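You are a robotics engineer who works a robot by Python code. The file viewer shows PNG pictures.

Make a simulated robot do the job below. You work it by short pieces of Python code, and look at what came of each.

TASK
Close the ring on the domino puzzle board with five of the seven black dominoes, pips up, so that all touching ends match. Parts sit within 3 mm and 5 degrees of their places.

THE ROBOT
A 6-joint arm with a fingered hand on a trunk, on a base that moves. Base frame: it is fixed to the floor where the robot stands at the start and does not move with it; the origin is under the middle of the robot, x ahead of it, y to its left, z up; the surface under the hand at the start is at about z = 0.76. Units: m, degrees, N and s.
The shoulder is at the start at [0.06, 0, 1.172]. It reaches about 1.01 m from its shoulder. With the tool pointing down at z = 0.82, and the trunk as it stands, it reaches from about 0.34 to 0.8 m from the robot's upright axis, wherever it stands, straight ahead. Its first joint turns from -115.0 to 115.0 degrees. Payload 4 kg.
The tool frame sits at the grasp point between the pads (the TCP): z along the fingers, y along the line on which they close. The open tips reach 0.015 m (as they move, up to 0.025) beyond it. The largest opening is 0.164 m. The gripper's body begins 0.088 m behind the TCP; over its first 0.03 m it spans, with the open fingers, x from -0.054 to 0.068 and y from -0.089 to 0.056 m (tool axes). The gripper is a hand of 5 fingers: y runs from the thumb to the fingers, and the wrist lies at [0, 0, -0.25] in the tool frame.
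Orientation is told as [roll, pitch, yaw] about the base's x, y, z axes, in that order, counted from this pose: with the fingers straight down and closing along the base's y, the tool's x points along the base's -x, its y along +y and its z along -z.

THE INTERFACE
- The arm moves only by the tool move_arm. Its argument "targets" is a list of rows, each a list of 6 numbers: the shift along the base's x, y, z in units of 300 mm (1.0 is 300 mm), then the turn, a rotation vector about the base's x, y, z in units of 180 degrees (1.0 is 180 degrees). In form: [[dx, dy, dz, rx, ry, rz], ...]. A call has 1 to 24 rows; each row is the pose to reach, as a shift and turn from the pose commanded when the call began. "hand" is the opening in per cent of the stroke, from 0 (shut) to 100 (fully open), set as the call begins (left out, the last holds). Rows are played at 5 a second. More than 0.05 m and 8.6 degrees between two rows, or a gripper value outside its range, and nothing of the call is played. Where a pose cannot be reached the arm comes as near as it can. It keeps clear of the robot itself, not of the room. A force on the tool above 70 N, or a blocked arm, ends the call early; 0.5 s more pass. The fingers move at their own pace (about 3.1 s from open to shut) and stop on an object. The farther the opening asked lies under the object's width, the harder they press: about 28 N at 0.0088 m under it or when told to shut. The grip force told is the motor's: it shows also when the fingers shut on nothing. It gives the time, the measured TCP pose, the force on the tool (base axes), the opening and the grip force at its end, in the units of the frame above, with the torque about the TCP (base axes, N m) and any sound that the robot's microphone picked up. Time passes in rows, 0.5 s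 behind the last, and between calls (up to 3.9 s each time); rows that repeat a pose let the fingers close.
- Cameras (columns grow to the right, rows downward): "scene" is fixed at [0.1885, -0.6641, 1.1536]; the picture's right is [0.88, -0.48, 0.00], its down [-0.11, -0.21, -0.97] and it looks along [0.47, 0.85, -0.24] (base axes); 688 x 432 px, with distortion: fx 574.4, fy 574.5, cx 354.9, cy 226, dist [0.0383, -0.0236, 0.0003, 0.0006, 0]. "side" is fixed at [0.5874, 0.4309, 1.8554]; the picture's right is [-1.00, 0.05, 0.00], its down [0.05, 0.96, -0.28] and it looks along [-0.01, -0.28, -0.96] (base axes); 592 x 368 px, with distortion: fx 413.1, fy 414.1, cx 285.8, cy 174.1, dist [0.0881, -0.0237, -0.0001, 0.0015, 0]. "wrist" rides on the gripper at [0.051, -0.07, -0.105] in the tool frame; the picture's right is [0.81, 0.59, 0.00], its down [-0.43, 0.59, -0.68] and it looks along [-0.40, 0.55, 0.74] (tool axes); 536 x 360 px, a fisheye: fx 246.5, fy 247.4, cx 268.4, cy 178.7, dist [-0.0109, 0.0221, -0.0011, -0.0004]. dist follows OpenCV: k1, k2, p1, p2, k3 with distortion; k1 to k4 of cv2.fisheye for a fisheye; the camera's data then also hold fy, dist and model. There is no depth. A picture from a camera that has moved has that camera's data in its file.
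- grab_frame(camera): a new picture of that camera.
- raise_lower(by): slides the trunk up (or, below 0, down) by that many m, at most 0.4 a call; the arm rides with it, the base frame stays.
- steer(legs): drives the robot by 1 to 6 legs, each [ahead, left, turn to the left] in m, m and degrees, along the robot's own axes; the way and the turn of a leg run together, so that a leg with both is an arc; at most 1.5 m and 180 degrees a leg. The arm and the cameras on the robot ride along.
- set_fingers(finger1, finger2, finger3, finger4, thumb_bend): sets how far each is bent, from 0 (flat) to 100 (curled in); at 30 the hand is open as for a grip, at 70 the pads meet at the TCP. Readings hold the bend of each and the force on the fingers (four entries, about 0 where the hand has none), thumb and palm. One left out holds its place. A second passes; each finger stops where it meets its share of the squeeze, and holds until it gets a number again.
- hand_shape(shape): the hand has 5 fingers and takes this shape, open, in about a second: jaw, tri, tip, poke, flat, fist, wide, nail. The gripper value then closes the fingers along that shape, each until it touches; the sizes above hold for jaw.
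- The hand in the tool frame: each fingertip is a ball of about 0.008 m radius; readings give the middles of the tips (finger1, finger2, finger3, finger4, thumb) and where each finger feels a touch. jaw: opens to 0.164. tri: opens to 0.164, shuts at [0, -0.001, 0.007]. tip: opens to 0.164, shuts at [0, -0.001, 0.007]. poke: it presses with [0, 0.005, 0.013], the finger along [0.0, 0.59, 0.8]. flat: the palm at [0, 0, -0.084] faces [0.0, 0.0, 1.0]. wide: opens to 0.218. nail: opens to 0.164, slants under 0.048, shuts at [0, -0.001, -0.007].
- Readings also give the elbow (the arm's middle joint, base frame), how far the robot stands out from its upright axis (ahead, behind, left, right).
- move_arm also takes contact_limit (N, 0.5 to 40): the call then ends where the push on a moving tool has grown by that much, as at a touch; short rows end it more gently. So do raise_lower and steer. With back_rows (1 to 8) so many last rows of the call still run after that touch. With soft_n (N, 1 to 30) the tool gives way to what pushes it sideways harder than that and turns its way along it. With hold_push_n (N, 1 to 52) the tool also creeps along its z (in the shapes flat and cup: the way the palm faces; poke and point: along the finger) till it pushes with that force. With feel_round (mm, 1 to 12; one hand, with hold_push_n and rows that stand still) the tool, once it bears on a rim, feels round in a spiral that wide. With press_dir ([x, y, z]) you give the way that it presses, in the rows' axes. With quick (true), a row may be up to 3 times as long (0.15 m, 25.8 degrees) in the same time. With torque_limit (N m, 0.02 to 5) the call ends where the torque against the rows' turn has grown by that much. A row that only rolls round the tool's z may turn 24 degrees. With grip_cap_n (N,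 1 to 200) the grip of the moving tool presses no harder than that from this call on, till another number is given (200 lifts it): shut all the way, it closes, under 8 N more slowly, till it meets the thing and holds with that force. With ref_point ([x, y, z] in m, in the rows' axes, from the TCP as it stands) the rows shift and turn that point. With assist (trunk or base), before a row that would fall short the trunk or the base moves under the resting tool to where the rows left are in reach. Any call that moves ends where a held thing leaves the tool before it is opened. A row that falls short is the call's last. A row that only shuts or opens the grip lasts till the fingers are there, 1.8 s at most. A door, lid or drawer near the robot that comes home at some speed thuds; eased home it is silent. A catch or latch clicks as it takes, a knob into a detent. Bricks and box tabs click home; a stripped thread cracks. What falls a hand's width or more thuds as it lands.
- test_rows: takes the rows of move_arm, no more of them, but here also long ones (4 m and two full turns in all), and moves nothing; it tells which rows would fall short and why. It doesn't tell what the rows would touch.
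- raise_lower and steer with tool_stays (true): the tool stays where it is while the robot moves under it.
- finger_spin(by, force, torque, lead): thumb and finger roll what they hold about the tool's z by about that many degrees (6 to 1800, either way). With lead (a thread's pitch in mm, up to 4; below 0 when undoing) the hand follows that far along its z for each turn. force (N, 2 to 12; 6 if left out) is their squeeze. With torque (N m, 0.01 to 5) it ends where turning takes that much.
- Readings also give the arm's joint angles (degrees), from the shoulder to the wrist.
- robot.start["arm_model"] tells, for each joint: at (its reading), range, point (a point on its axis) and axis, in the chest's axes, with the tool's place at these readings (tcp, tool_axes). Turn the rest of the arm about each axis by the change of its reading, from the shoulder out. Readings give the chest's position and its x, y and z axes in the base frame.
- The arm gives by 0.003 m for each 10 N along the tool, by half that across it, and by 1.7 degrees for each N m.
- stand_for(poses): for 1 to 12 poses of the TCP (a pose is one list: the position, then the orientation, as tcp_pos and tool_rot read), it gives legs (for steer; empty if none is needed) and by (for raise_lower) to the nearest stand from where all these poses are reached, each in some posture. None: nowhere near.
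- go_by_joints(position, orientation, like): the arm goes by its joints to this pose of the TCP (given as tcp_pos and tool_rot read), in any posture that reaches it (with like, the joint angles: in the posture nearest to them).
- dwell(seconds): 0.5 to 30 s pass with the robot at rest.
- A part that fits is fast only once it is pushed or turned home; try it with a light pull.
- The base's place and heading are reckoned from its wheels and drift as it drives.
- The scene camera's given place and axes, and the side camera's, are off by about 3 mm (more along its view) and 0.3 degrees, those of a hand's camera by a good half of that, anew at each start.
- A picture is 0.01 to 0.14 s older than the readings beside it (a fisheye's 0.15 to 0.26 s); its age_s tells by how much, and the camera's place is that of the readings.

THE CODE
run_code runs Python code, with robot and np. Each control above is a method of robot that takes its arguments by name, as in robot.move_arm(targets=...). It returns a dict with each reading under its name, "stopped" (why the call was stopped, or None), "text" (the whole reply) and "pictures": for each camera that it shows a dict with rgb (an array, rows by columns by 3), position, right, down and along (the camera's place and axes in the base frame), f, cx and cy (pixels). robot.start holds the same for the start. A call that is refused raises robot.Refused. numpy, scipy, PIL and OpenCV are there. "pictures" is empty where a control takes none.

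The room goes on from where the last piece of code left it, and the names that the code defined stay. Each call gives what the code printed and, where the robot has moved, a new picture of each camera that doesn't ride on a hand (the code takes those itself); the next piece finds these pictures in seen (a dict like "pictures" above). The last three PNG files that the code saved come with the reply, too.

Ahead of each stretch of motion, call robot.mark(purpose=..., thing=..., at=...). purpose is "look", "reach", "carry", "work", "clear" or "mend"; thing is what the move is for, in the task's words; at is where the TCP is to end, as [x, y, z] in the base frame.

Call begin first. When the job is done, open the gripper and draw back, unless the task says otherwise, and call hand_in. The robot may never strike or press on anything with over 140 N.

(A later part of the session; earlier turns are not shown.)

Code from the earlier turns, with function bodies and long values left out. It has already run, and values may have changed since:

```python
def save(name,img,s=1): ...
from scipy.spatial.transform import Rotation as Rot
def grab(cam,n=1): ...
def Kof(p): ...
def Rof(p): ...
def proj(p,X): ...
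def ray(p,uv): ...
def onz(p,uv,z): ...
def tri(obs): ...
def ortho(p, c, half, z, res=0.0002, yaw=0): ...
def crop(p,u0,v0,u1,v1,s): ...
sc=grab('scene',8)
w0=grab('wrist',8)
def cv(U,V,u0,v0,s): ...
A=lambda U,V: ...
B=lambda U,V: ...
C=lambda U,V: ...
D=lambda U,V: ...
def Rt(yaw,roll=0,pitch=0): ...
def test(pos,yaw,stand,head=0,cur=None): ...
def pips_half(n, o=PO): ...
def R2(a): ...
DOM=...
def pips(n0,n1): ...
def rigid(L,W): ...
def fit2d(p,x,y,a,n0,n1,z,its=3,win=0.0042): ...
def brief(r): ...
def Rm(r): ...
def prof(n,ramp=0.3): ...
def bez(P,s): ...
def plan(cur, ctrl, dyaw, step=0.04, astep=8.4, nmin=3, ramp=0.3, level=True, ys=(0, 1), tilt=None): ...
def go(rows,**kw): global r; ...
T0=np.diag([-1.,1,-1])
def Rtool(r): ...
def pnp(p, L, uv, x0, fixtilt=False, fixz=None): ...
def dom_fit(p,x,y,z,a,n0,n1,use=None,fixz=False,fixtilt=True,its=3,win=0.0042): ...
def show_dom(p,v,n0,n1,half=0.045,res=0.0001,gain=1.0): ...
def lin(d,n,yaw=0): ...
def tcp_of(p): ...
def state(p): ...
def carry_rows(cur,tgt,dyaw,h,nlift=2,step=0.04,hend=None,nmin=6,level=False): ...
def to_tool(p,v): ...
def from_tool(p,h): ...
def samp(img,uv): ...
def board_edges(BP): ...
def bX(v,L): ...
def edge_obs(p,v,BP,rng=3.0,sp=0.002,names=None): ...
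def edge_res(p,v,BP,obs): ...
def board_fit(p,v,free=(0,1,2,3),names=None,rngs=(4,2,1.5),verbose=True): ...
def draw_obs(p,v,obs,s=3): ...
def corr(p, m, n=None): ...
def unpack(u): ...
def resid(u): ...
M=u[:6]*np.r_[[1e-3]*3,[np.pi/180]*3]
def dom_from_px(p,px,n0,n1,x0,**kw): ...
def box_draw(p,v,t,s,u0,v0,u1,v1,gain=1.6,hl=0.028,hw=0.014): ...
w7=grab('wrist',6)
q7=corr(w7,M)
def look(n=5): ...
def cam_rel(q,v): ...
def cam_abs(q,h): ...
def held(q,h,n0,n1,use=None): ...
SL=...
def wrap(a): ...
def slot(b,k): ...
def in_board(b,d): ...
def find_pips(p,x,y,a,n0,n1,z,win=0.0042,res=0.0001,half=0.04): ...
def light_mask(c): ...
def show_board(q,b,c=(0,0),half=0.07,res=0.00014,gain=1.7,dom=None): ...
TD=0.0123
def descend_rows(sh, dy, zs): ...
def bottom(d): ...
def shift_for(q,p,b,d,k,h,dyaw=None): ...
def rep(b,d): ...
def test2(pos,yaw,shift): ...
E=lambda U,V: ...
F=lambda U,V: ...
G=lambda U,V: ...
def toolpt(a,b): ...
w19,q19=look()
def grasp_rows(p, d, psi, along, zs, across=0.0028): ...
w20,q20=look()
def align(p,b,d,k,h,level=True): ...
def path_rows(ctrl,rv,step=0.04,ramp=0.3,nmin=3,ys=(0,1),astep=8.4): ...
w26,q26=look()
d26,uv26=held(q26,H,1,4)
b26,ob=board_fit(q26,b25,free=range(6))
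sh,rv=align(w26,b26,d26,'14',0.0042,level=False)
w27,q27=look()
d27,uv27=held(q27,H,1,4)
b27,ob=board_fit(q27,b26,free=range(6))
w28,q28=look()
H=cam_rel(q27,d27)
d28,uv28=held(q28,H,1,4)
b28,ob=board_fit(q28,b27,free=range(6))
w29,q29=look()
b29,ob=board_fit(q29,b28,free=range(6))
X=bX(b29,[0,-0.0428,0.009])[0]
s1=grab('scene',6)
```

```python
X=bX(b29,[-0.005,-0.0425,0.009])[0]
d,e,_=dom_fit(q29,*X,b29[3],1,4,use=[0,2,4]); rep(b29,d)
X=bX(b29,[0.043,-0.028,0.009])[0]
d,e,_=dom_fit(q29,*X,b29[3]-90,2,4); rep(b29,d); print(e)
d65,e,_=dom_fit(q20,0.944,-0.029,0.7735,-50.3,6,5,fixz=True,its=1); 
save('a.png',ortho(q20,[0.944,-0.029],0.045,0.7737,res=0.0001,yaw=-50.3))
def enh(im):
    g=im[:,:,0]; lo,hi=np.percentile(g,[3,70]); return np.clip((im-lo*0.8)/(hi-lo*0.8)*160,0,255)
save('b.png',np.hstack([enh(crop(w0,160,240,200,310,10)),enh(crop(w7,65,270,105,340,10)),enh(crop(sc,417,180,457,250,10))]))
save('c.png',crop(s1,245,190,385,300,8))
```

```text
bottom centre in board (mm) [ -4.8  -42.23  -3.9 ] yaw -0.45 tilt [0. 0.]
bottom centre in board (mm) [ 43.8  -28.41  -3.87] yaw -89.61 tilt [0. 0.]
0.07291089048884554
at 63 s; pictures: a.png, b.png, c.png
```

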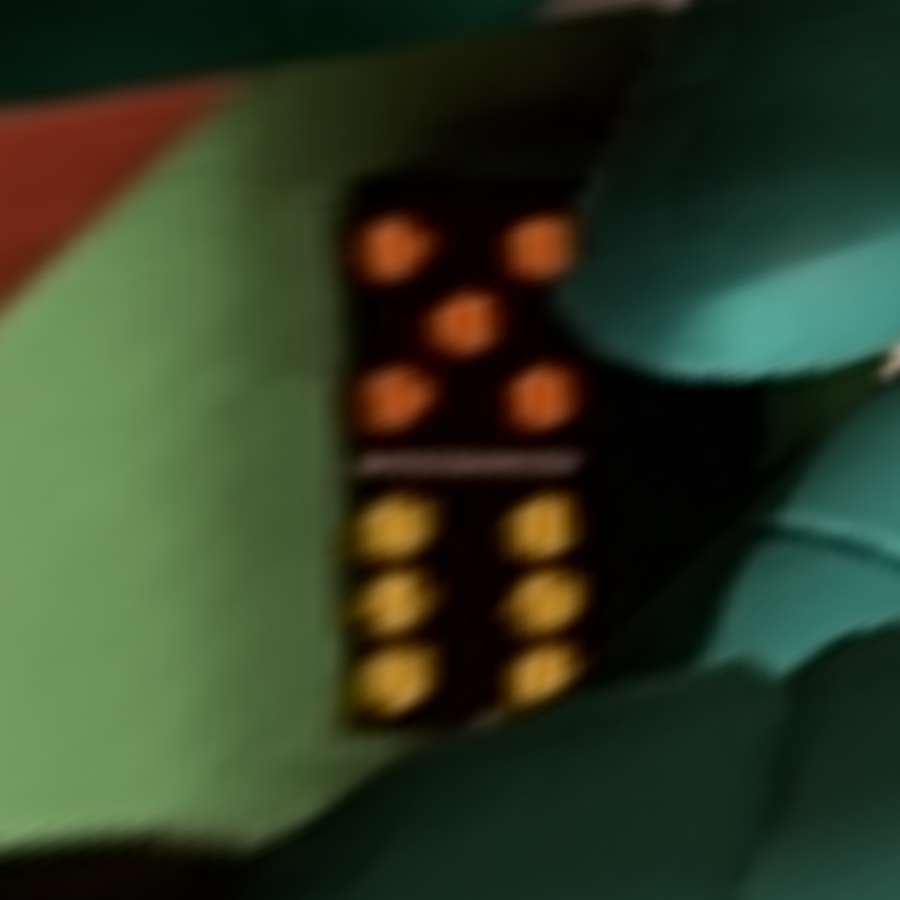

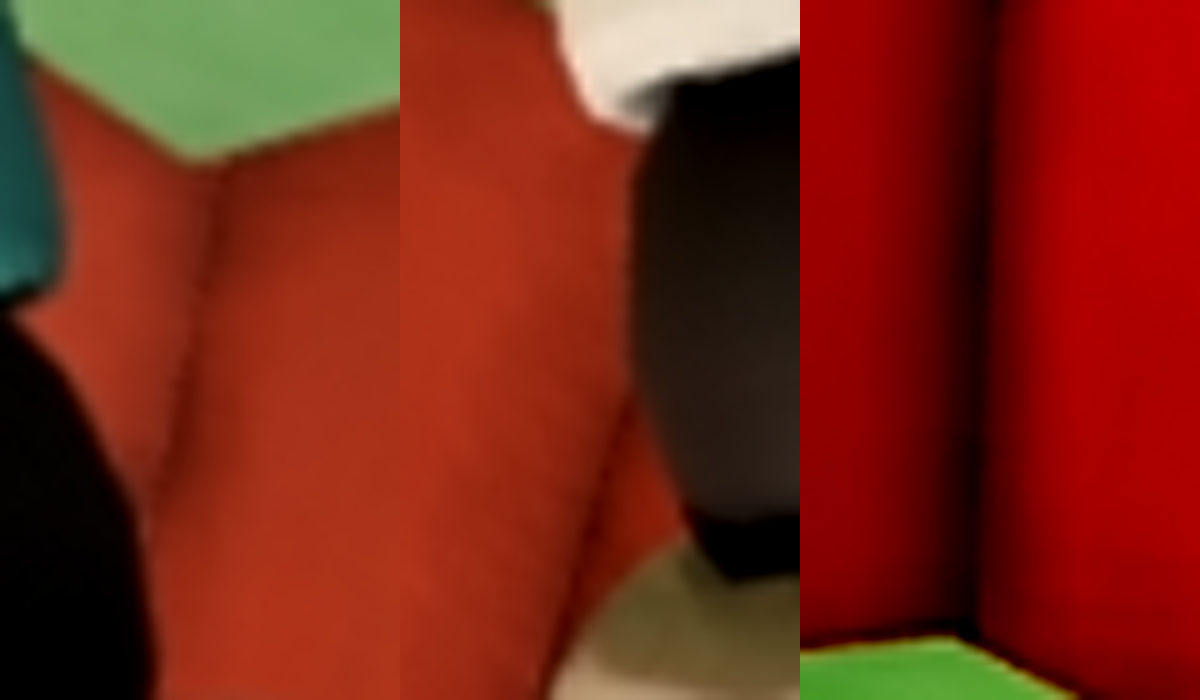

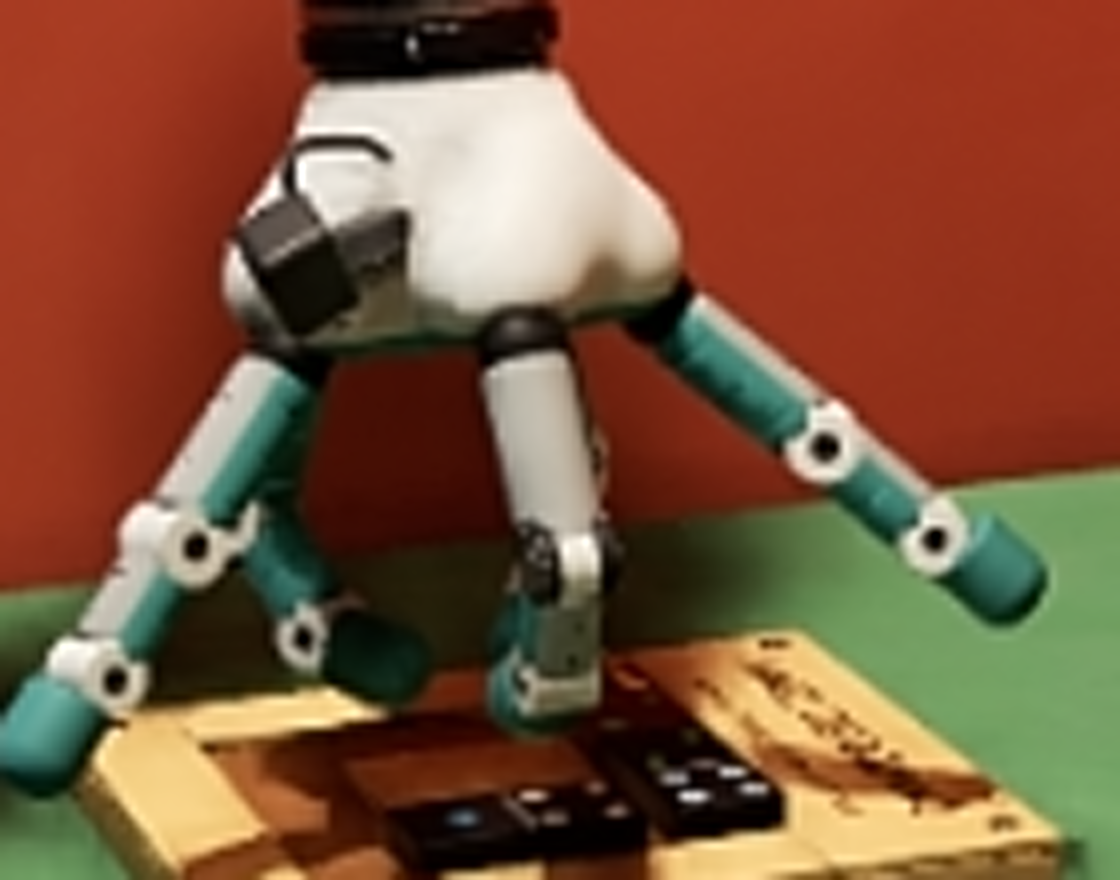

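```python
q0=corr(w0,M)
lines=[(q0,[cv(215,220,160,240,10),cv(175,430,160,240,10)],np.array([0.0035,0.0])),(q7,[cv(625-400,420,65,270,10),cv(570-400,600,65,270,10)],np.array([0.005,-0.001])),(sc,[cv(990-800,100,417,180,10),cv(972-800,560,417,180,10)],np.zeros(2))]
Aa=[];bv=[]
for p,uvs,off in lines:
    for rr in ray(p,uvs):
        dd=rr[:2]/np.linalg.norm(rr[:2]); nn=np.array([-dd[1],dd[0]]); Aa.append(nn); bv.append(nn@(p['position'][:2]+off)); print(np.degrees(np.arctan2(dd[1],dd[0])))
cn=np.linalg.lstsq(np.array(Aa),np.array(bv),rcond=None)[0]; print('corner',cn,np.array(Aa)@cn-bv)
n6=np.array([np.cos(np.radians(-6.65)),np.sin(np.radians(-6.65))])
print('gap',(cn-np.array([1.0713,0.519]))@n6,'wall from 5-6',(cn-np.array(DOM['65'][:2]))@n6)
# knuckle radius from the scene picture at w19 (finger2 plane), using the tip as reference
t,e=tcp_of(w19); Rtl=Rot.from_euler('xyz',e,degrees=True).as_matrix()@T0
rad=Rtl@np.array([np.cos(np.radians(54)),np.sin(np.radians(54)),0]); nrm=np.cross(rad,[0,0,1])
for nm,uv in (('pip',cv(172,467,540,220,6)),('tip',cv(325,625,540,220,6))):
    rr=ray(sc,[uv])[0]; X=sc['position']+rr*((t-sc['position'])@nrm)/(rr@nrm); print(nm,np.round([(X-t)@rad,t[2]-X[2]],4))
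d65,e,_=dom_fit(q20,0.9420,-0.0290,0.7737,-50.3,6,5,fixz=True); print(d65,e)
```

```text
31.763820907991143
31.86958098321459
24.13974879720103
24.112197143987313
53.134015129185094
53.15919621180701
corner [1.10403557 0.55673416] [ 0.00210348  0.00057286 -0.00115504 -0.00085478 -0.00003217 -0.00070283]
gap 0.02814555799941797 wall from 5-6 0.08396584947240089
pip [ 0.0639 -0.0371]
tip [ 0.0229 -0.0018]
[  0.94184217  -0.02906497   0.7737     -49.80880278   0.           0.        ] 0.21588719902340628
at 63 s; pictures: none, as the robot has not moved
```

```python
t,e=tcp_of(w29); tgt=np.array([0.932,-0.028,0.795]); sh=tgt-t
rv=(Rt(-49.8)*Rot.from_euler('xyz',e,degrees=True).inv()).as_rotvec()
rows=path_rows([[0.01,-0.01,0.02],sh*[0.5,0.6,0]+[0,0,0.04],sh+[-0.03,0.0,0.045],sh],rv,step=0.046,ramp=0.28,ys=(0.02,0.62))
def tips_along(t,e,rows,pts):
    R0=Rot.from_euler('xyz',e,degrees=True); out=[]
    for q in rows:
        R=(Rot.from_rotvec(np.array(q[3:])*np.pi)*R0).as_matrix()@T0; out.append(t+np.array(q[:3])*0.3+np.array(pts)@R.T)
    return np.array(out)
PTS=[[0.113,-0.036,-0.011],[-0.113,-0.036,-0.011],[0.039,0.053,-0.037],[-0.039,0.053,-0.037],[0,-0.066,-0.037]]
wall0=np.array([0.9418,-0.029])@n6+0.084
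P=tips_along(t,e,rows,PTS); print(len(rows),'wall clearance',np.round((wall0-P[:,:,:2]@n6-0.01).min(1),3),'lowest',np.round(P[:,:2,2].min(1)-0.009,3))
tr=robot.test_rows(targets=rows)['text']; print(tr[:200])
if tr.startswith('every'):
    robot.mark(purpose='reach',thing='black domino 5-6',at=[0.944,-0.031,0.762])
    go(rows,hand=24,grip_cap_n=5)
    w30,q30=look(); save('a.png',w30['rgb'],2); print(tcp_of(w30))
    s1=grab('scene',6); save('c.png',crop(s1,480,180,660,350,6))
    save('b.png',show_dom(q30,d65,6,5,gain=1.6))
```

```text
18 wall clearance [0.338 0.336 0.33  0.319 0.3   0.278 0.252 0.225 0.198 0.171 0.137 0.105 0.077 0.053 0.036 0.025 0.021 0.019] lowest [0.814 0.817 0.82  0.824 0.829 0.832 0.836 0.838 0.839 0.839 0.837 0.833 0.827 0.82  0.812 0.804 0.799 0.797]
every row is in reach
fingertips at the last pose, as now bent (base frame): [[0.83, 0.034, 0.806], [0.937, -0.002, 0.803], [0.957, -0.027, 0.802], [0.976, -0.14, 0.808], [0.91, -0.047, 0.803]]
t 67.4 stop None tcp [0.9308, -0.0288, 0.796] rot [0.1, -0.2, -49.8] F [0.0, 0.2, -0.5] w 0.0393 gf 0.0
  bend [0.0, 65.0, 65.0, 0.0, 54.0] ff [0.0, 0.0, 0.0, 0.0, 0.0, 0.0] tips [[0.1126, -0.0357, -0.0118], [0.0161, 0.0232, -0.0074], [-0.017, 0.0218, -0.0074], [-0.1133, -0.0374, -0.0108], [-0.0002, -0.0273, -0.0085]]
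   ['joint angles: [23.5, 66.4, 0.0, 63.6, 0.1, 49.6, -63.6]', "joints allow a turn about the tool's z of: [230.0, -110.0]"]
(array([ 0.93050705, -0.03029704,  0.79616835]), array([  0.05384356,  -0.22013731, -49.7718626 ]))
at 67 s; pictures: scene, side, a.png, c.png, b.png
```

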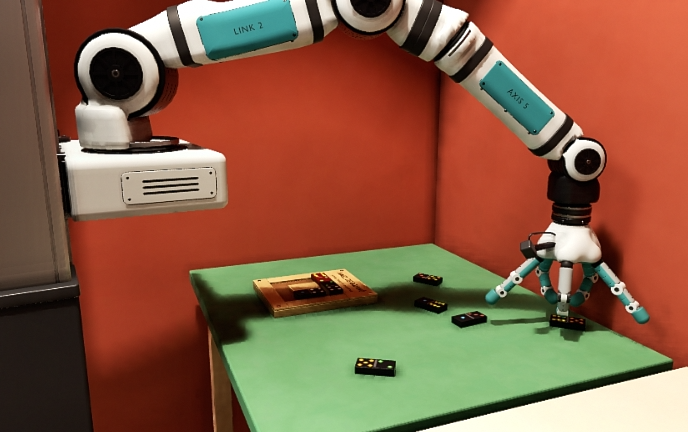

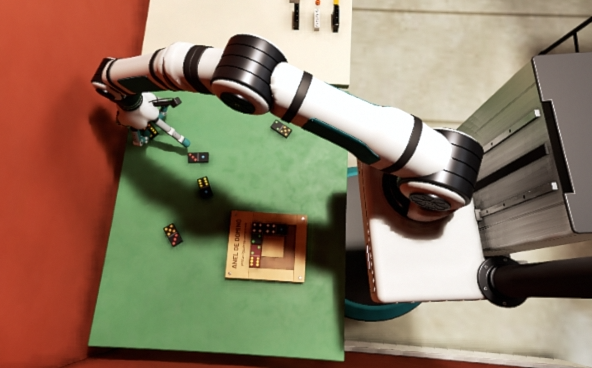

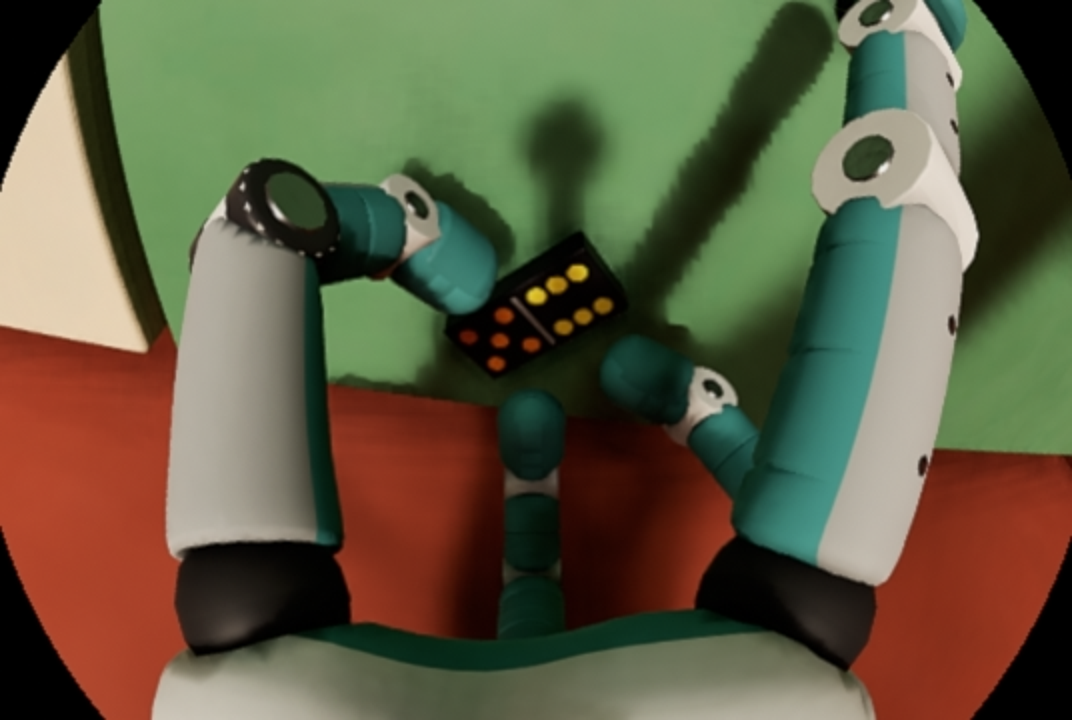

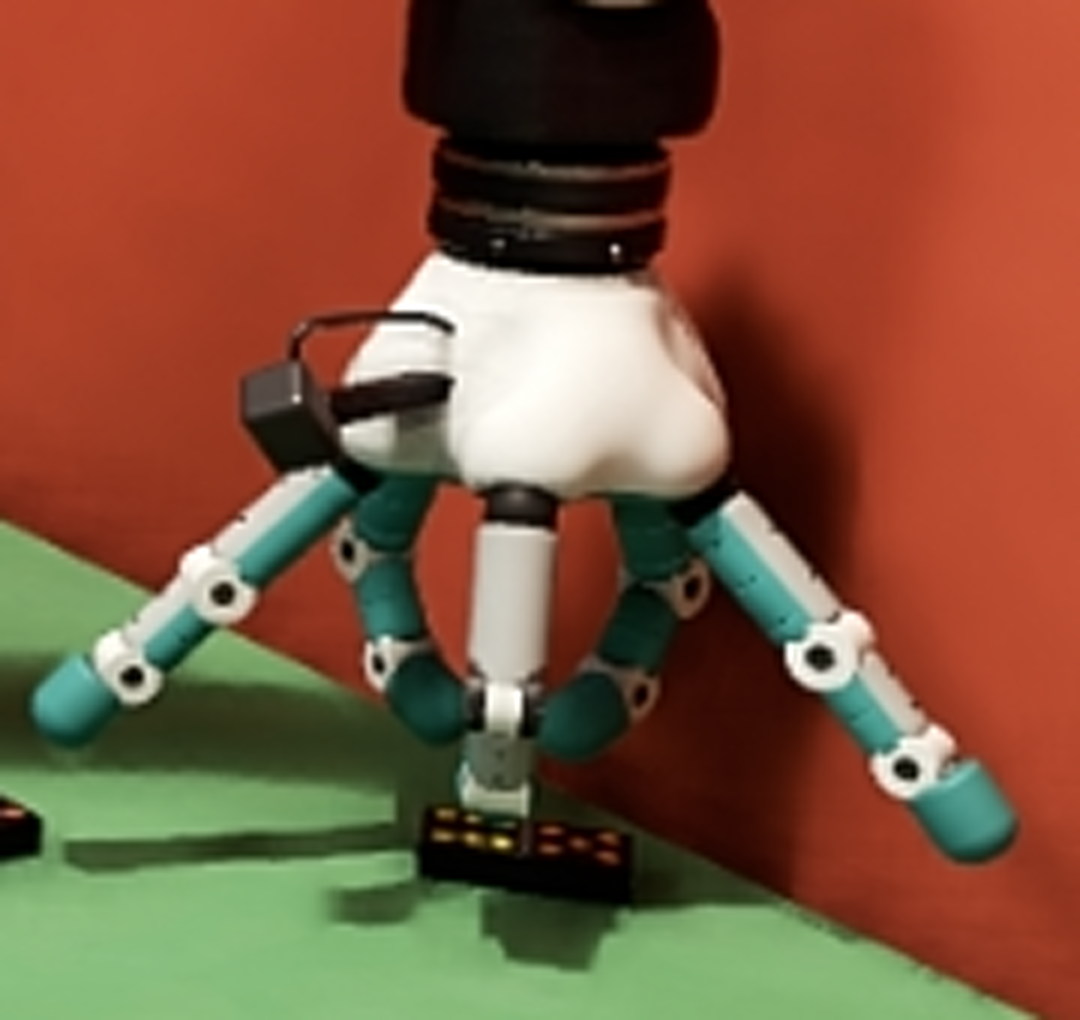

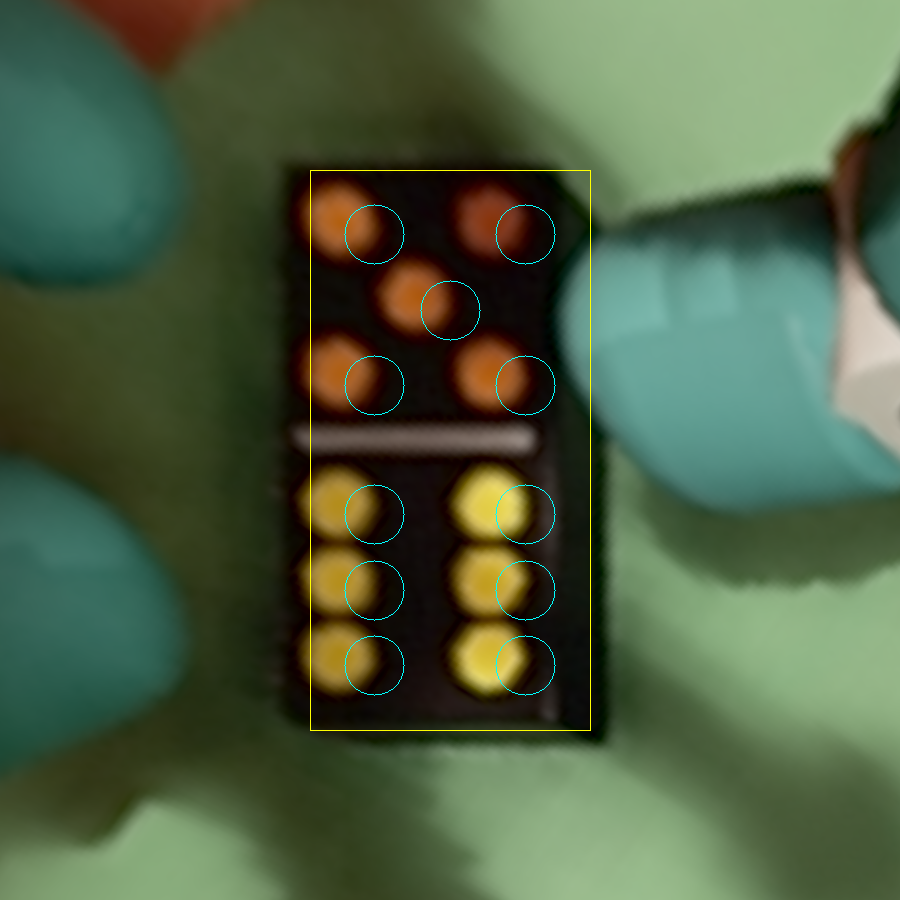

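```python
d30,e,_=dom_fit(q30,0.9453,-0.0277,0.7737,-49.8,6,5); print(np.round(d30,4),e)
def grasp_rows(p,d,psi,along,zs,across=0.0028,nl=2):
    t,e=tcp_of(p); a=np.radians(psi); goal=d[:2]+along*np.array([np.cos(a),np.sin(a)])+across*np.array([-np.sin(a),np.cos(a)])
    dxy=goal-t[:2]; dy=wrap(psi-e[2]); H0=t[2]-(d[2]-TD)-0.0005
    print('goal',np.round(goal,4),'dxy',np.round(dxy*1000,1),'dyaw',round(dy,2),'height',round(H0,4))
    z=[-H0+h for h in zs if h<H0-0.002]
    return [[dxy[0]*min(1,(k+1)/nl)/0.3,dxy[1]*min(1,(k+1)/nl)/0.3,q/0.3,0,0,dy*min(1,(k+1)/nl)/180] for k,q in enumerate(z)]
rows=grasp_rows(w30,d30,d30[3],0.003,[0.030,0.026,0.022,0.017,0.012,0.007,0.004,0.002,0.0,-0.002,-0.004],across=0.0012,nl=3)
go(rows,contact_limit=2.5)
w31,q31=look(); save('a.png',w31['rgb'],2); print(tcp_of(w31))
d31,e,_=dom_fit(q31,*d30[:4],6,5); print(np.round(d31,4),e,np.round(to_tool(w31,d31)[0]*1000,1))
```

```text
[  0.9441  -0.0277   0.7751 -50.0038   0.       0.    ] 0.07040904511813126
goal [ 0.947  -0.0292] dxy [16.4  1.1] dyaw -0.23 height 0.0329
t 70.5 stop stopped in row 11: the force on the tool changed by as much as was asked; the commanded pose now lies on the row's line, as far along as the tool got tcp [0.9477, -0.0254, 0.7618] rot [0.1, -0.2, -49.8] F [-0.2, 0.2, 1.2] w 0.0395 gf 0.0
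  bend [0.0, 65.0, 66.0, 0.0, 54.0] ff [0.0, 0.0, 0.5, 0.0, 0.3, 0.0] tips [[0.1126, -0.0357, -0.0118], [0.0161, 0.0232, -0.0074], [-0.0161, 0.022, -0.0078], [-0.1133, -0.0374, -0.0108], [-0.0002, -0.0273, -0.0085]]
   ['touch: [-, -, [-0.0149, 0.0219, 0.0], -, [-0.0002, -0.0265, 0.0001]]', 'joint angles: [22.7, 73.3, 0.0, 55.7, 0.1, 50.6, -62.8]', "joints allow a turn about the tool's z of: [230.0, -110.0]", "stopped in row 11: the force on the tool changed by as much as was asked; the commanded pose now lies on the row's line, as far along as the tool got"]
(array([ 0.94669181, -0.02677414,  0.76047596]), array([ -0.00864676,  -0.09638149, -49.82033014]))
[  0.943   -0.0285   0.774  -50.1279   0.       0.    ] 0.09501096801266201 [-1.  -3.9 13.6]
at 70 s; pictures: scene, side, a.png
```

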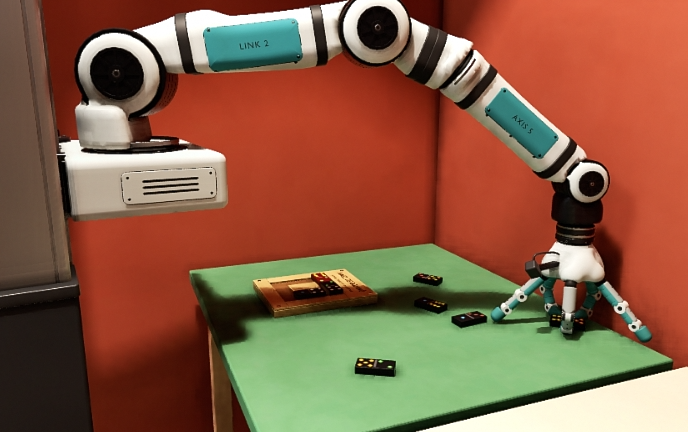

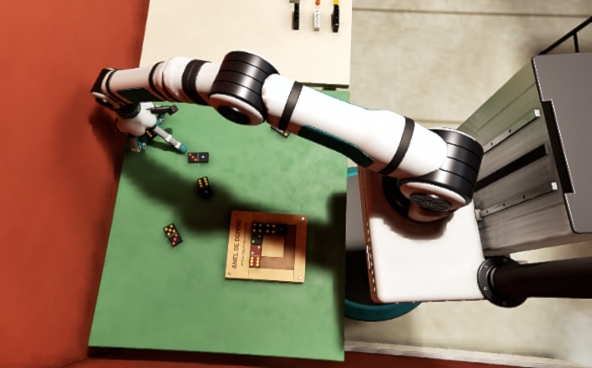

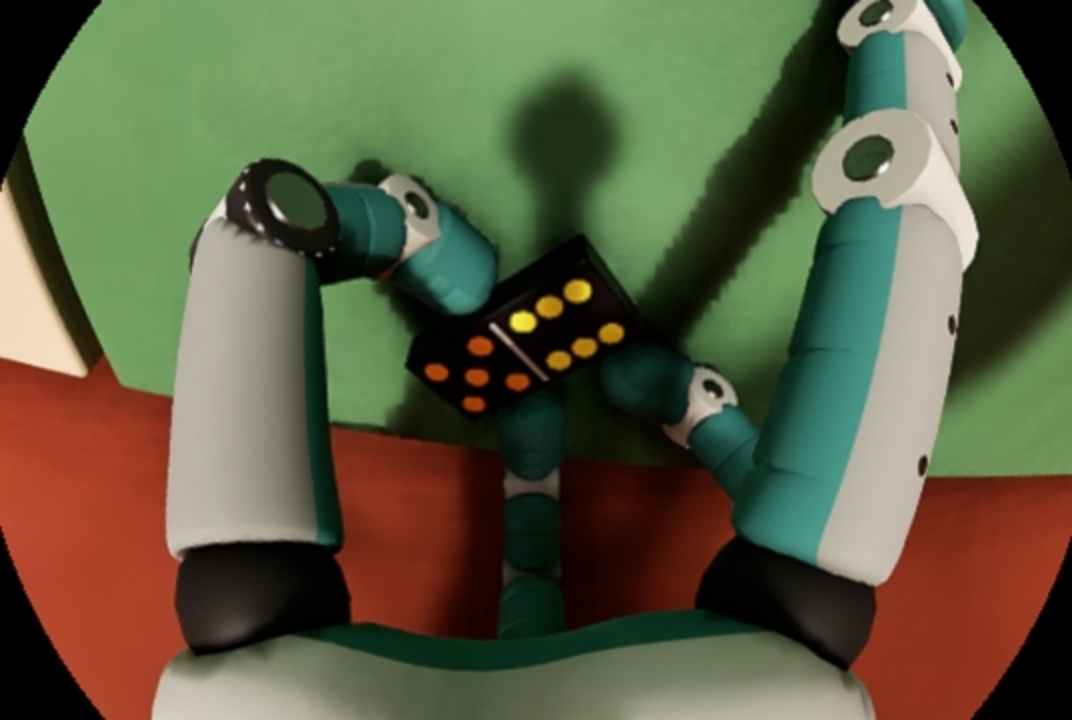

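```python
go([[-0.0003/0.3,-0.003/0.3,0.0004/0.3,0,0,0]]*5,hand=14,grip_cap_n=5)
w32,q32=look(); save('a.png',w32['rgb'],2); print(tcp_of(w32))
d32,e,_=dom_fit(q32,*d31[:4],6,5,fixtilt=False); print(np.round(d32,4),e,np.round(to_tool(w32,d32)[0]*1000,1))
```

```text
t 71.9 stop None tcp [0.9455, -0.0306, 0.7622] rot [0.1, -0.2, -49.8] F [-0.3, 0.6, 1.6] w 0.0301 gf 4.8
  bend [11.0, 69.0, 69.0, 13.0, 57.0] ff [1.5, 1.9, 2.4, 1.4, 4.2, 0.1] tips [[0.1063, -0.0336, -0.005], [0.0127, 0.0192, -0.0083], [-0.0134, 0.0183, -0.0083], [-0.1049, -0.034, -0.0045], [0.0009, -0.022, -0.0076]]
   ['mean force: [0.31, -0.08, 0.44]', 'touch: [[0.1066, -0.0342, 0.0018], [0.0136, 0.0118, -0.0055], [-0.0127, 0.0117, -0.0055], [-0.1048, -0.0342, 0.0034], [0.0009, -0.0165, -0.0087]]', 'joint angles: [23.0, 73.2, 0.0, 55.6, 0.0, 50.9, -63.1]', "joints allow a turn about the tool's z of: [230.0, -110.0]"]
(array([ 0.94684994, -0.02982419,  0.76273673]), array([ -0.02838663,  -0.08868252, -49.77986153]))
[  0.9428  -0.0288   0.776  -50.5082  -1.869   -0.7009] 0.0697893472939205 [-3.4 -2.4 13.3]
at 72 s; pictures: scene, side, a.png
```

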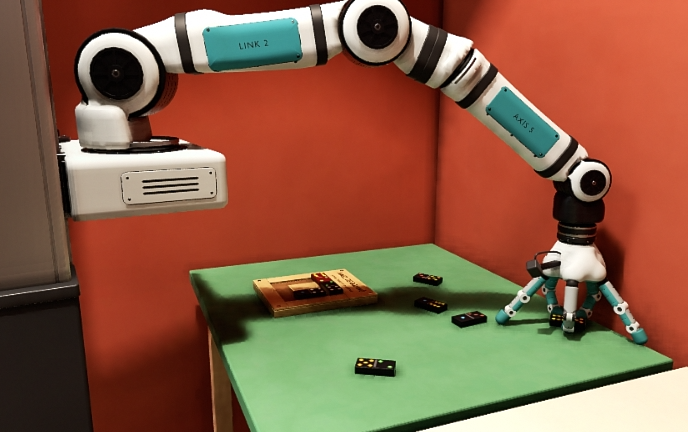

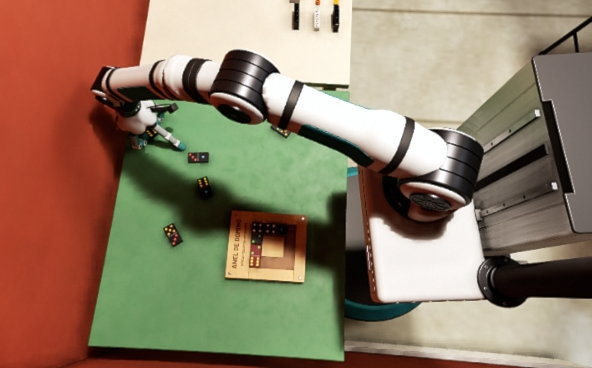

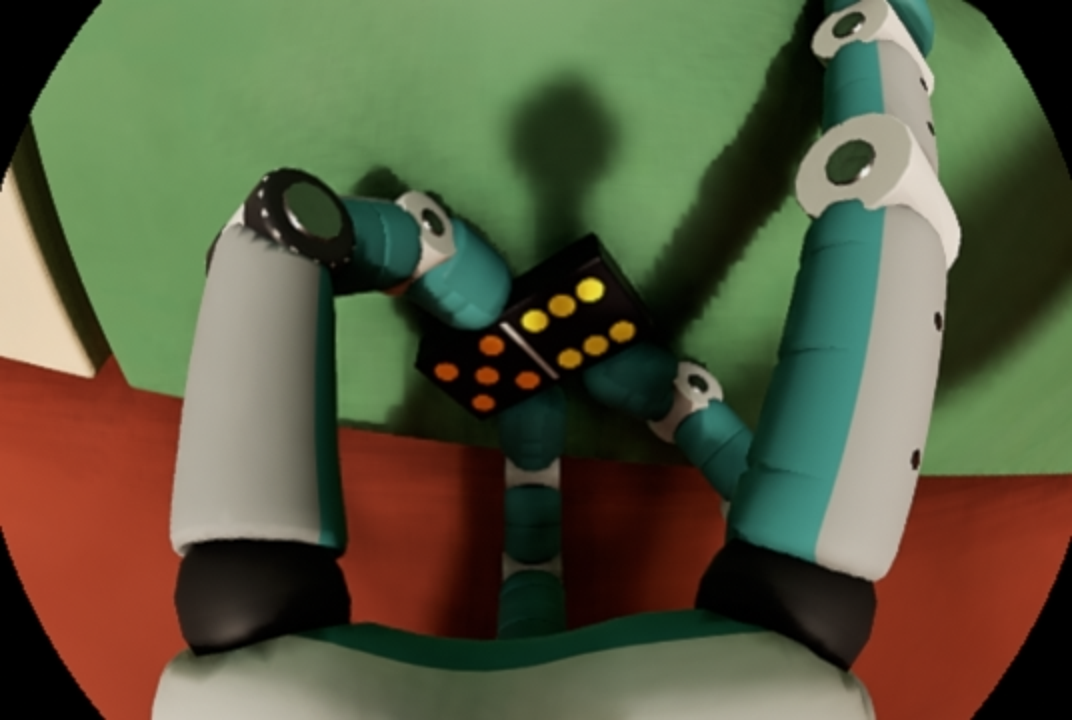

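```python
r=robot.set_fingers(finger1=0,finger4=0); brief(r)
w33,q33=look(); d33,_=held(q33,cam_rel(q32,d32),6,5)
SL['65']=(0.0,0.0428,180)
bb=np.array([0.608,0.3124,0.7793,-6.2,0,0])
sh,rv=align(w33,bb,d33,'65',0.016,level=False); print(sh,np.degrees(rv))
def carry2(sh,rv,up,down,nlift=3,step=0.046,back=(0,0)):
    P=[np.zeros(3),np.array([back[0],back[1],up]),np.r_[sh[:2]*0.5,up],sh+[0,0,down],sh]; ang=np.degrees(np.linalg.norm(rv))
    for n in range(8,25):
        ss=prof(n,0.25); pos=np.array([bez(P,s) for s in ss]); sy=np.r_[np.zeros(nlift),prof(n-nlift,0.2 if ang<140 else 0.15)]
        if np.linalg.norm(np.diff(np.vstack([P[0],pos]),axis=0),axis=1).max()<=step and np.diff(np.r_[0,sy]).max()*ang<=8.45: break
    else: raise Exception('too long')
    return [[float(v) for v in np.r_[q/0.3,np.array(rv)*s/np.pi]] for q,s in zip(pos,sy)]
rows=carry2(sh,rv,0.075,0.03,back=(-0.008,0))
t,e=tcp_of(w33); P=tips_along(t,e,rows,PTS)
print(len(rows),'wall clearance',np.round((wall0-P[:,:,:2]@n6-0.01).min(1),3)); print(np.round(np.array(rows)[:,:3]*0.3+t,3).tolist())
print(robot.test_rows(targets=rows)['text'])
```

```text
t 73.1 stop None tcp [0.9455, -0.0303, 0.7617] rot [0.1, -0.3, -49.8] F [0.6, 1.1, 0.0] w 0.0944 gf 4.5
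  bend [9.0, 69.0, 69.0, 11.0, 57.0] ff [0.0, 2.1, 2.3, 0.6, 4.5, 0.0] tips [[0.1096, -0.0337, -0.0068], [0.0124, 0.0187, -0.008], [-0.0134, 0.0183, -0.0083], [-0.1057, -0.0343, -0.0048], [0.0009, -0.022, -0.0076]]
   ['mean force: [0.02, -0.19, 1.94]', 'touch: [-, [0.0133, 0.011, -0.0046], [-0.0129, 0.0103, -0.0051], [-0.1059, -0.0346, 0.0027], [-0.0002, -0.016, -0.0078]]', 'joint angles: [23.0, 73.2, 0.0, 55.7, 0.0, 50.7, -63.0]']
held [  0.9423  -0.0295   0.7753 -49.9422  -1.7653  -0.9272] err 0.07 moved in hand (mm,deg) [-0.17  0.06 -0.27] [ 0.57  0.05 -0.1 ]
[-0.3375795   0.38296767  0.03227175] [   0.            0.         -136.25781469]
22 wall clearance [0.005 0.006 0.011 0.02  0.035 0.055 0.08  0.109 0.142 0.177 0.203 0.23  0.258 0.285 0.312 0.337 0.342 0.345 0.343 0.34  0.337 0.336]
[[0.946, -0.03, 0.765], [0.945, -0.029, 0.771], [0.94, -0.026, 0.781], [0.932, -0.017, 0.791], [0.918, -0.002, 0.801], [0.9, 0.018, 0.809], [0.879, 0.042, 0.816], [0.856, 0.069, 0.821], [0.83, 0.098, 0.824], [0.803, 0.129, 0.826], [0.776, 0.161, 0.827], [0.748, 0.193, 0.826], [0.721, 0.224, 0.825], [0.696, 0.253, 0.823], [0.672, 0.28, 0.82], [0.651, 0.304, 0.816], [0.634, 0.324, 0.812], [0.621, 0.339, 0.807], [0.613, 0.347, 0.802], [0.61, 0.351, 0.798], [0.609, 0.352, 0.796], [0.609, 0.352, 0.795]]
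every row is in reach
fingertips at the last pose, as now bent (base frame): [[0.721, 0.374, 0.801], [0.62, 0.333, 0.802], [0.594, 0.336, 0.802], [0.507, 0.398, 0.8], [0.611, 0.374, 0.802]]
at 73 s; pictures: scene, side
```

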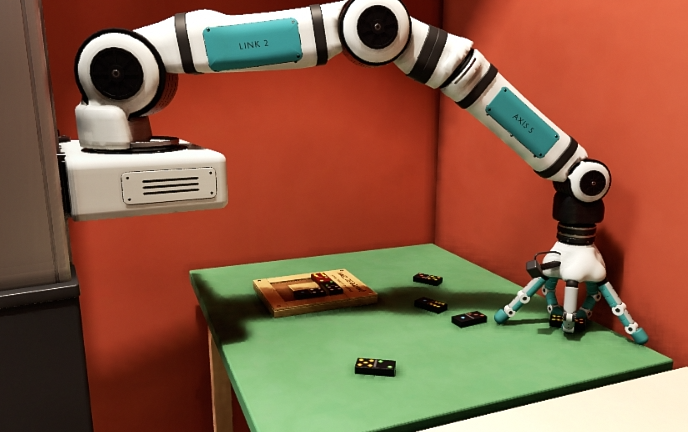

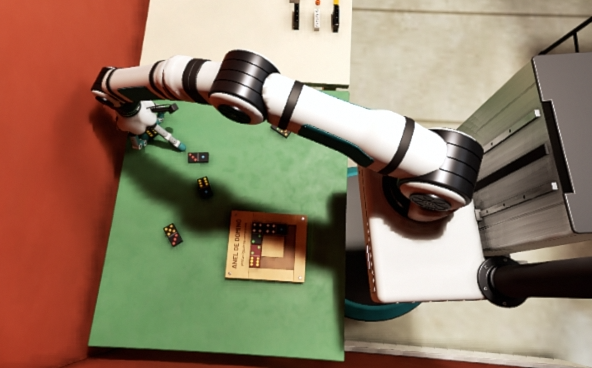

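```python
robot.mark(purpose='carry',thing='black domino 5-6',at=[0.609,0.352,0.779])
go(rows)
w34,q34=look(); save('a.png',w34['rgb'],2); print(tcp_of(w34))
d34,_=held(q34,cam_rel(q33,d33),6,5)
b34,ob=board_fit(q34,bb,rngs=(7,4,2,1.5)); rep(b34,d34); b34,ob=board_fit(q34,b34,free=range(6)); rep(b34,d34)
save('b.png',draw_obs(q34,b34,ob,2.5)); save('c.png',show_board(q34,b34,c=(0.0,0.03),half=0.065,res=0.00013))
```

```text
t 78.4 stop None tcp [0.6097, 0.3516, 0.7947] rot [0.2, -0.5, 174.3] F [0.2, 0.7, -0.5] w 0.0953 gf 4.4
  bend [8.0, 69.0, 69.0, 12.0, 57.0] ff [0.0, 2.0, 2.2, 0.0, 4.4, 0.0] tips [[0.11, -0.0354, -0.0085], [0.0124, 0.0187, -0.008], [-0.0127, 0.0183, -0.0084], [-0.1052, -0.0344, -0.0042], [0.0009, -0.022, -0.0076]]
   ['touch: [-, [0.0132, 0.011, -0.0053], [-0.0124, 0.011, -0.0059], -, [0.0, -0.0149, -0.0079]]', 'joint angles: [-20.5, 34.4, 0.0, 138.2, 0.3, 7.8, 116.1]', "joints allow a turn about the tool's z of: [60.0, -290.0]"]
(array([0.608396 , 0.3509264, 0.7951881]), array([  0.22240681,  -0.34724743, 174.18277752]))
held [  0.6123   0.353    0.8081 174.0149  -1.6292  -1.193 ] err 0.06 moved in hand (mm,deg) [ 0.09 -0.08 -0.11] [-0.01 -0.06 -0.13]
board [ 0.6103  0.3093  0.7805 -6.1111  0.      0.    ] {'If': (5, 0.57), 'In': (5, -0.1), 'Ir': (6, -0.06), 'Of': (25, 0.13), 'On': (32, 0.1), 'Ol': (10, -0.15), 'Or': (8, -0.27), 'Bn': (49, 0.05), 'Br': (38, 0.06)}
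bottom centre in board (mm) [-2.96 44.   15.26] yaw -179.87 tilt [-1.6 -1.2]
board [ 0.6103  0.3093  0.7807 -6.1748  0.1339 -0.1757] {'If': (5, 0.45), 'In': (5, -0.01), 'Ir': (6, 0.07), 'Of': (25, 0.06), 'On': (32, 0.02), 'Ol': (10, -0.06), 'Or': (8, -0.22), 'Bn': (49, 0.03), 'Br': (38, -0.03)}
bottom centre in board (mm) [-2.95 44.06 14.94] yaw -179.81 tilt [-1.6 -1.2]
at 78 s; pictures: scene, side, a.png, b.png, c.png
```

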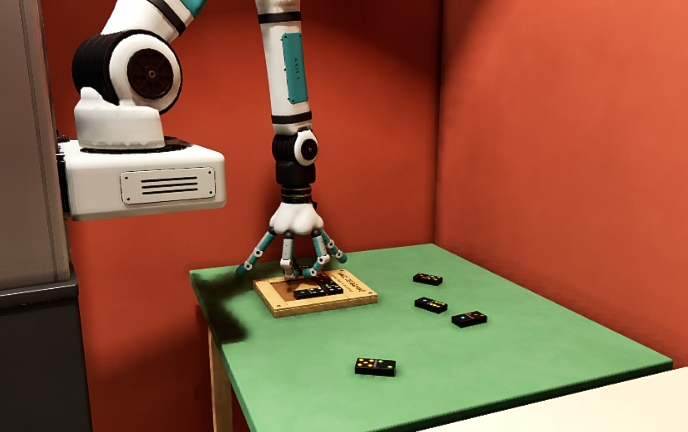

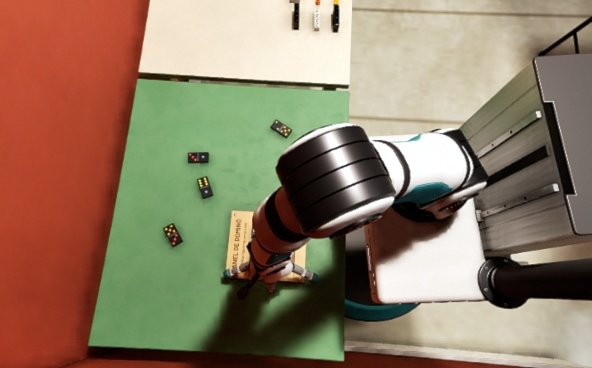

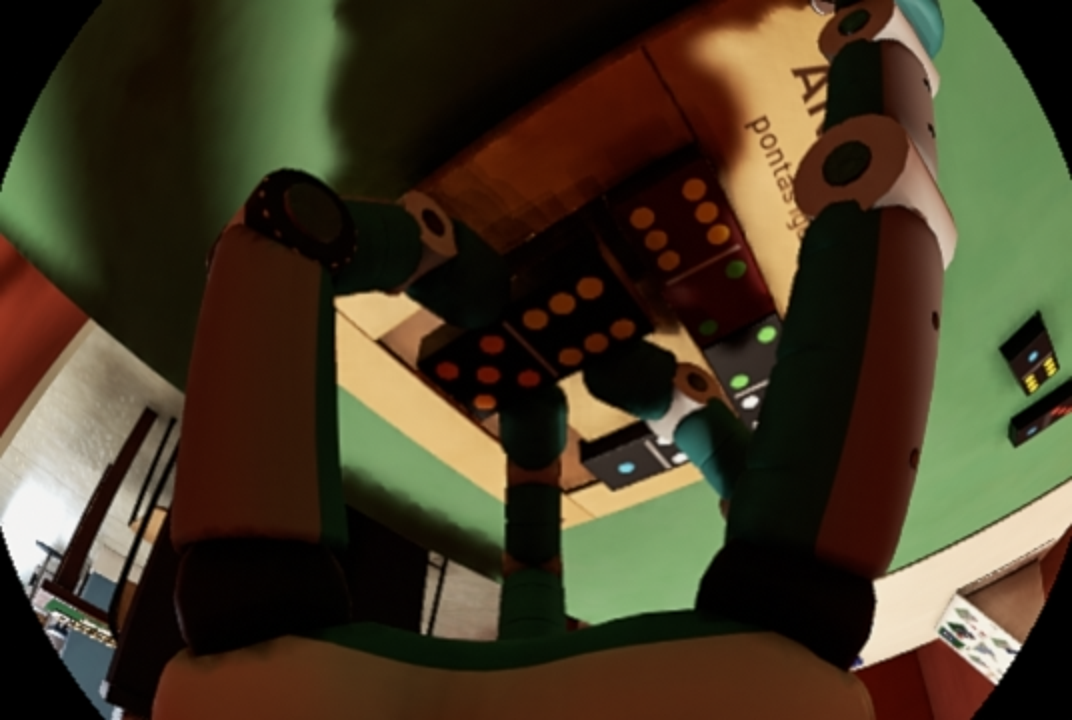

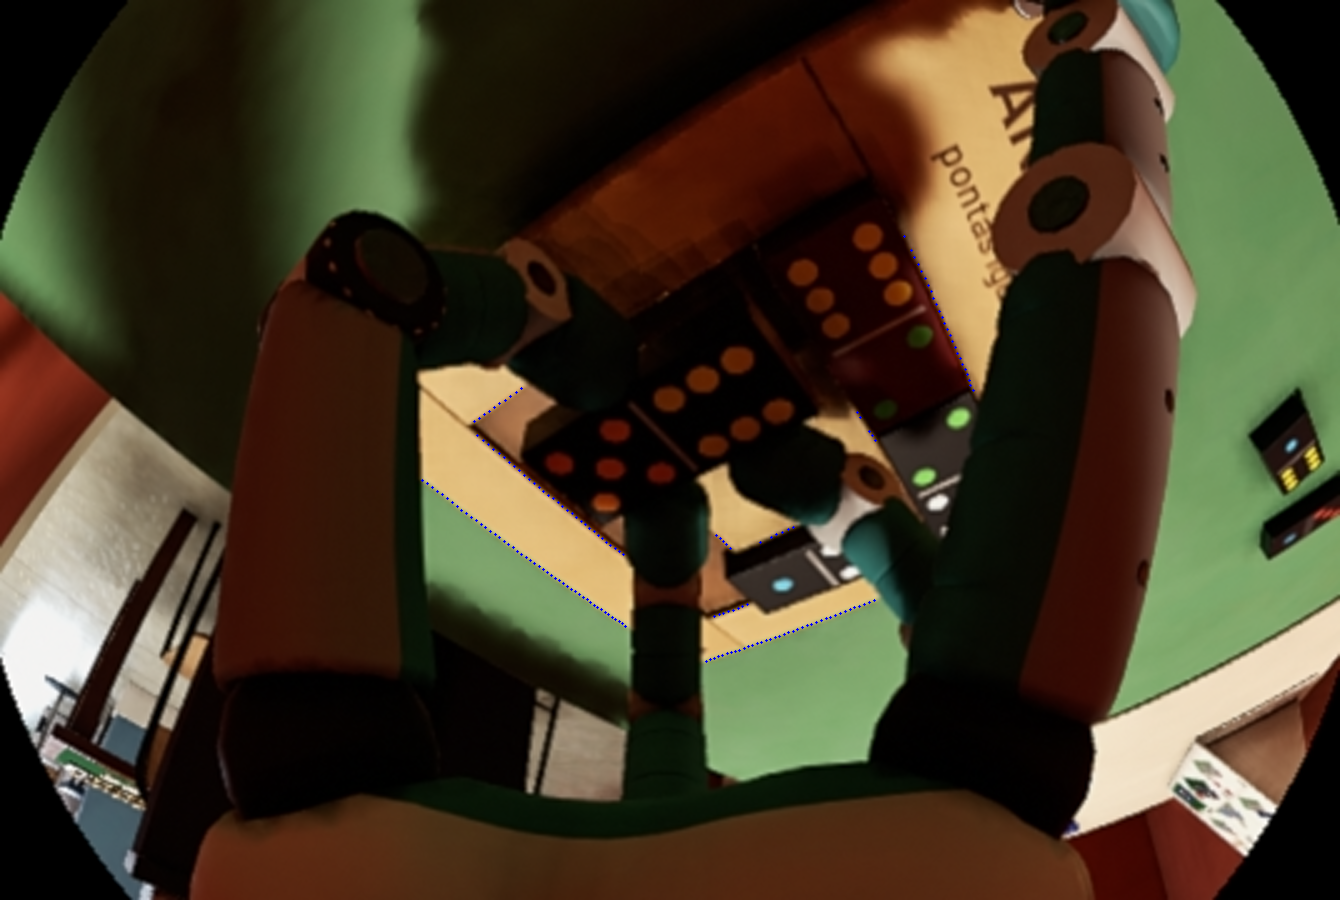

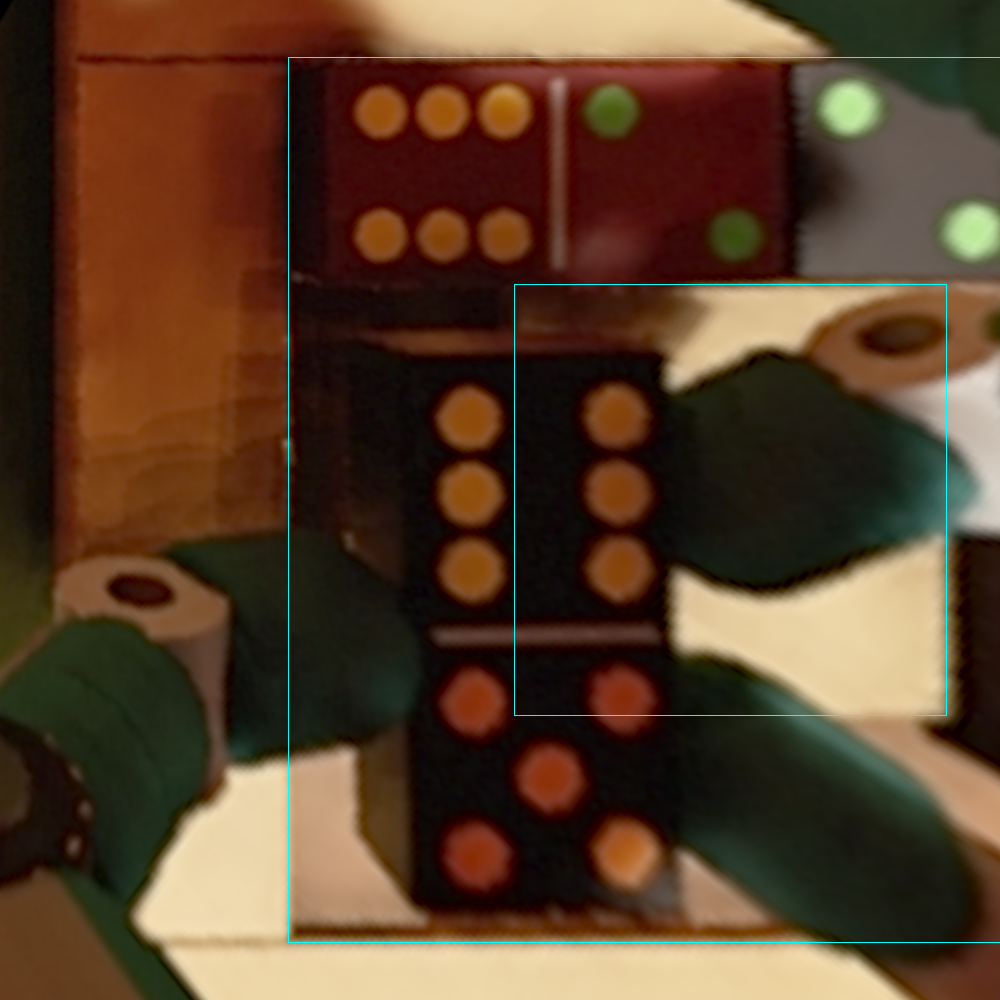

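```python
def red_fit(q,b,use=None):
    X=bX(b,[0.0430,0.0286,0.009])[0]; d,e,_=dom_fit(q,*X,b[3]+90,2,6,use=use); print('red err',round(e,2),end=' '); rep(b,d); return d
red_fit(q34,b34)
SL['65']=(0.0,0.0427,180)
sh,rv=align(w34,b34,d34,'65',0.0035,level=False); print(sh,np.degrees(rv))
go(descend_rows(sh,0,[0.15,0.45,0.8,1.0,1.0]))
w35,q35=look(); save('a.png',w35['rgb'],2); print(tcp_of(w35))
d35,_=held(q35,cam_rel(q34,d34),6,5)
b35,ob=board_fit(q35,b34,free=range(6)); rep(b35,d35); red_fit(q35,b35)
save('c.png',show_board(q35,b35,c=(0.0,0.03),half=0.065,res=0.00013,gain=2.2))
```

```text
red err 6.86 bottom centre in board (mm) [46.55 27.07 -7.86] yaw 100.87 tilt [0. 0.]
[ 0.00282294 -0.00162542 -0.01143812] [ 0.          0.         -0.18972787]
t 79.8 stop None tcp [0.6117, 0.3509, 0.7837] rot [0.4, -0.3, 173.7] F [-0.9, 0.1, -0.2] w 0.0953 gf 5.0
  bend [8.0, 70.0, 69.0, 12.0, 57.0] ff [0.1, 2.5, 2.3, 0.0, 4.8, 0.1] tips [[0.11, -0.0354, -0.0085], [0.0124, 0.0187, -0.008], [-0.0127, 0.0183, -0.0084], [-0.1052, -0.0344, -0.0042], [0.0009, -0.022, -0.0076]]
   ['touch: [-, [0.0121, 0.0112, -0.0078], [-0.0113, 0.0109, -0.0043], -, [-0.0001, -0.0165, -0.0083]]', 'joint angles: [-20.2, 36.7, 0.0, 137.0, -0.3, 6.6, 117.0]', "joints allow a turn about the tool's z of: [60.0, -290.0]"]
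(array([0.61180734, 0.35210874, 0.78355889]), array([  0.22545885,  -0.20277967, 173.7749181 ]))
held [  0.615    0.3544   0.7972 173.267   -0.4537   5.299 ] err 0.12 moved in hand (mm,deg) [-0.74  0.17  0.74] [-0.34  1.17  6.35]
board [ 0.6099  0.3125  0.7798 -6.7059  0.1505 -0.111 ] {'In': (5, 0.04), 'Ir': (7, -0.02), 'Of': (22, 0.01), 'On': (39, 0.03), 'Ol': (12, -0.02), 'Or': (8, -0.18), 'Bn': (49, 0.03), 'Br': (40, -0.01)}
bottom centre in board (mm) [ 1.25 42.26  4.99] yaw 179.97 tilt [-0.5  5.3]
red err 6.42 bottom centre in board (mm) [54.77 32.15 -0.01] yaw 123.79 tilt [0. 0.]
at 80 s; pictures: scene, side, a.png, c.png
```

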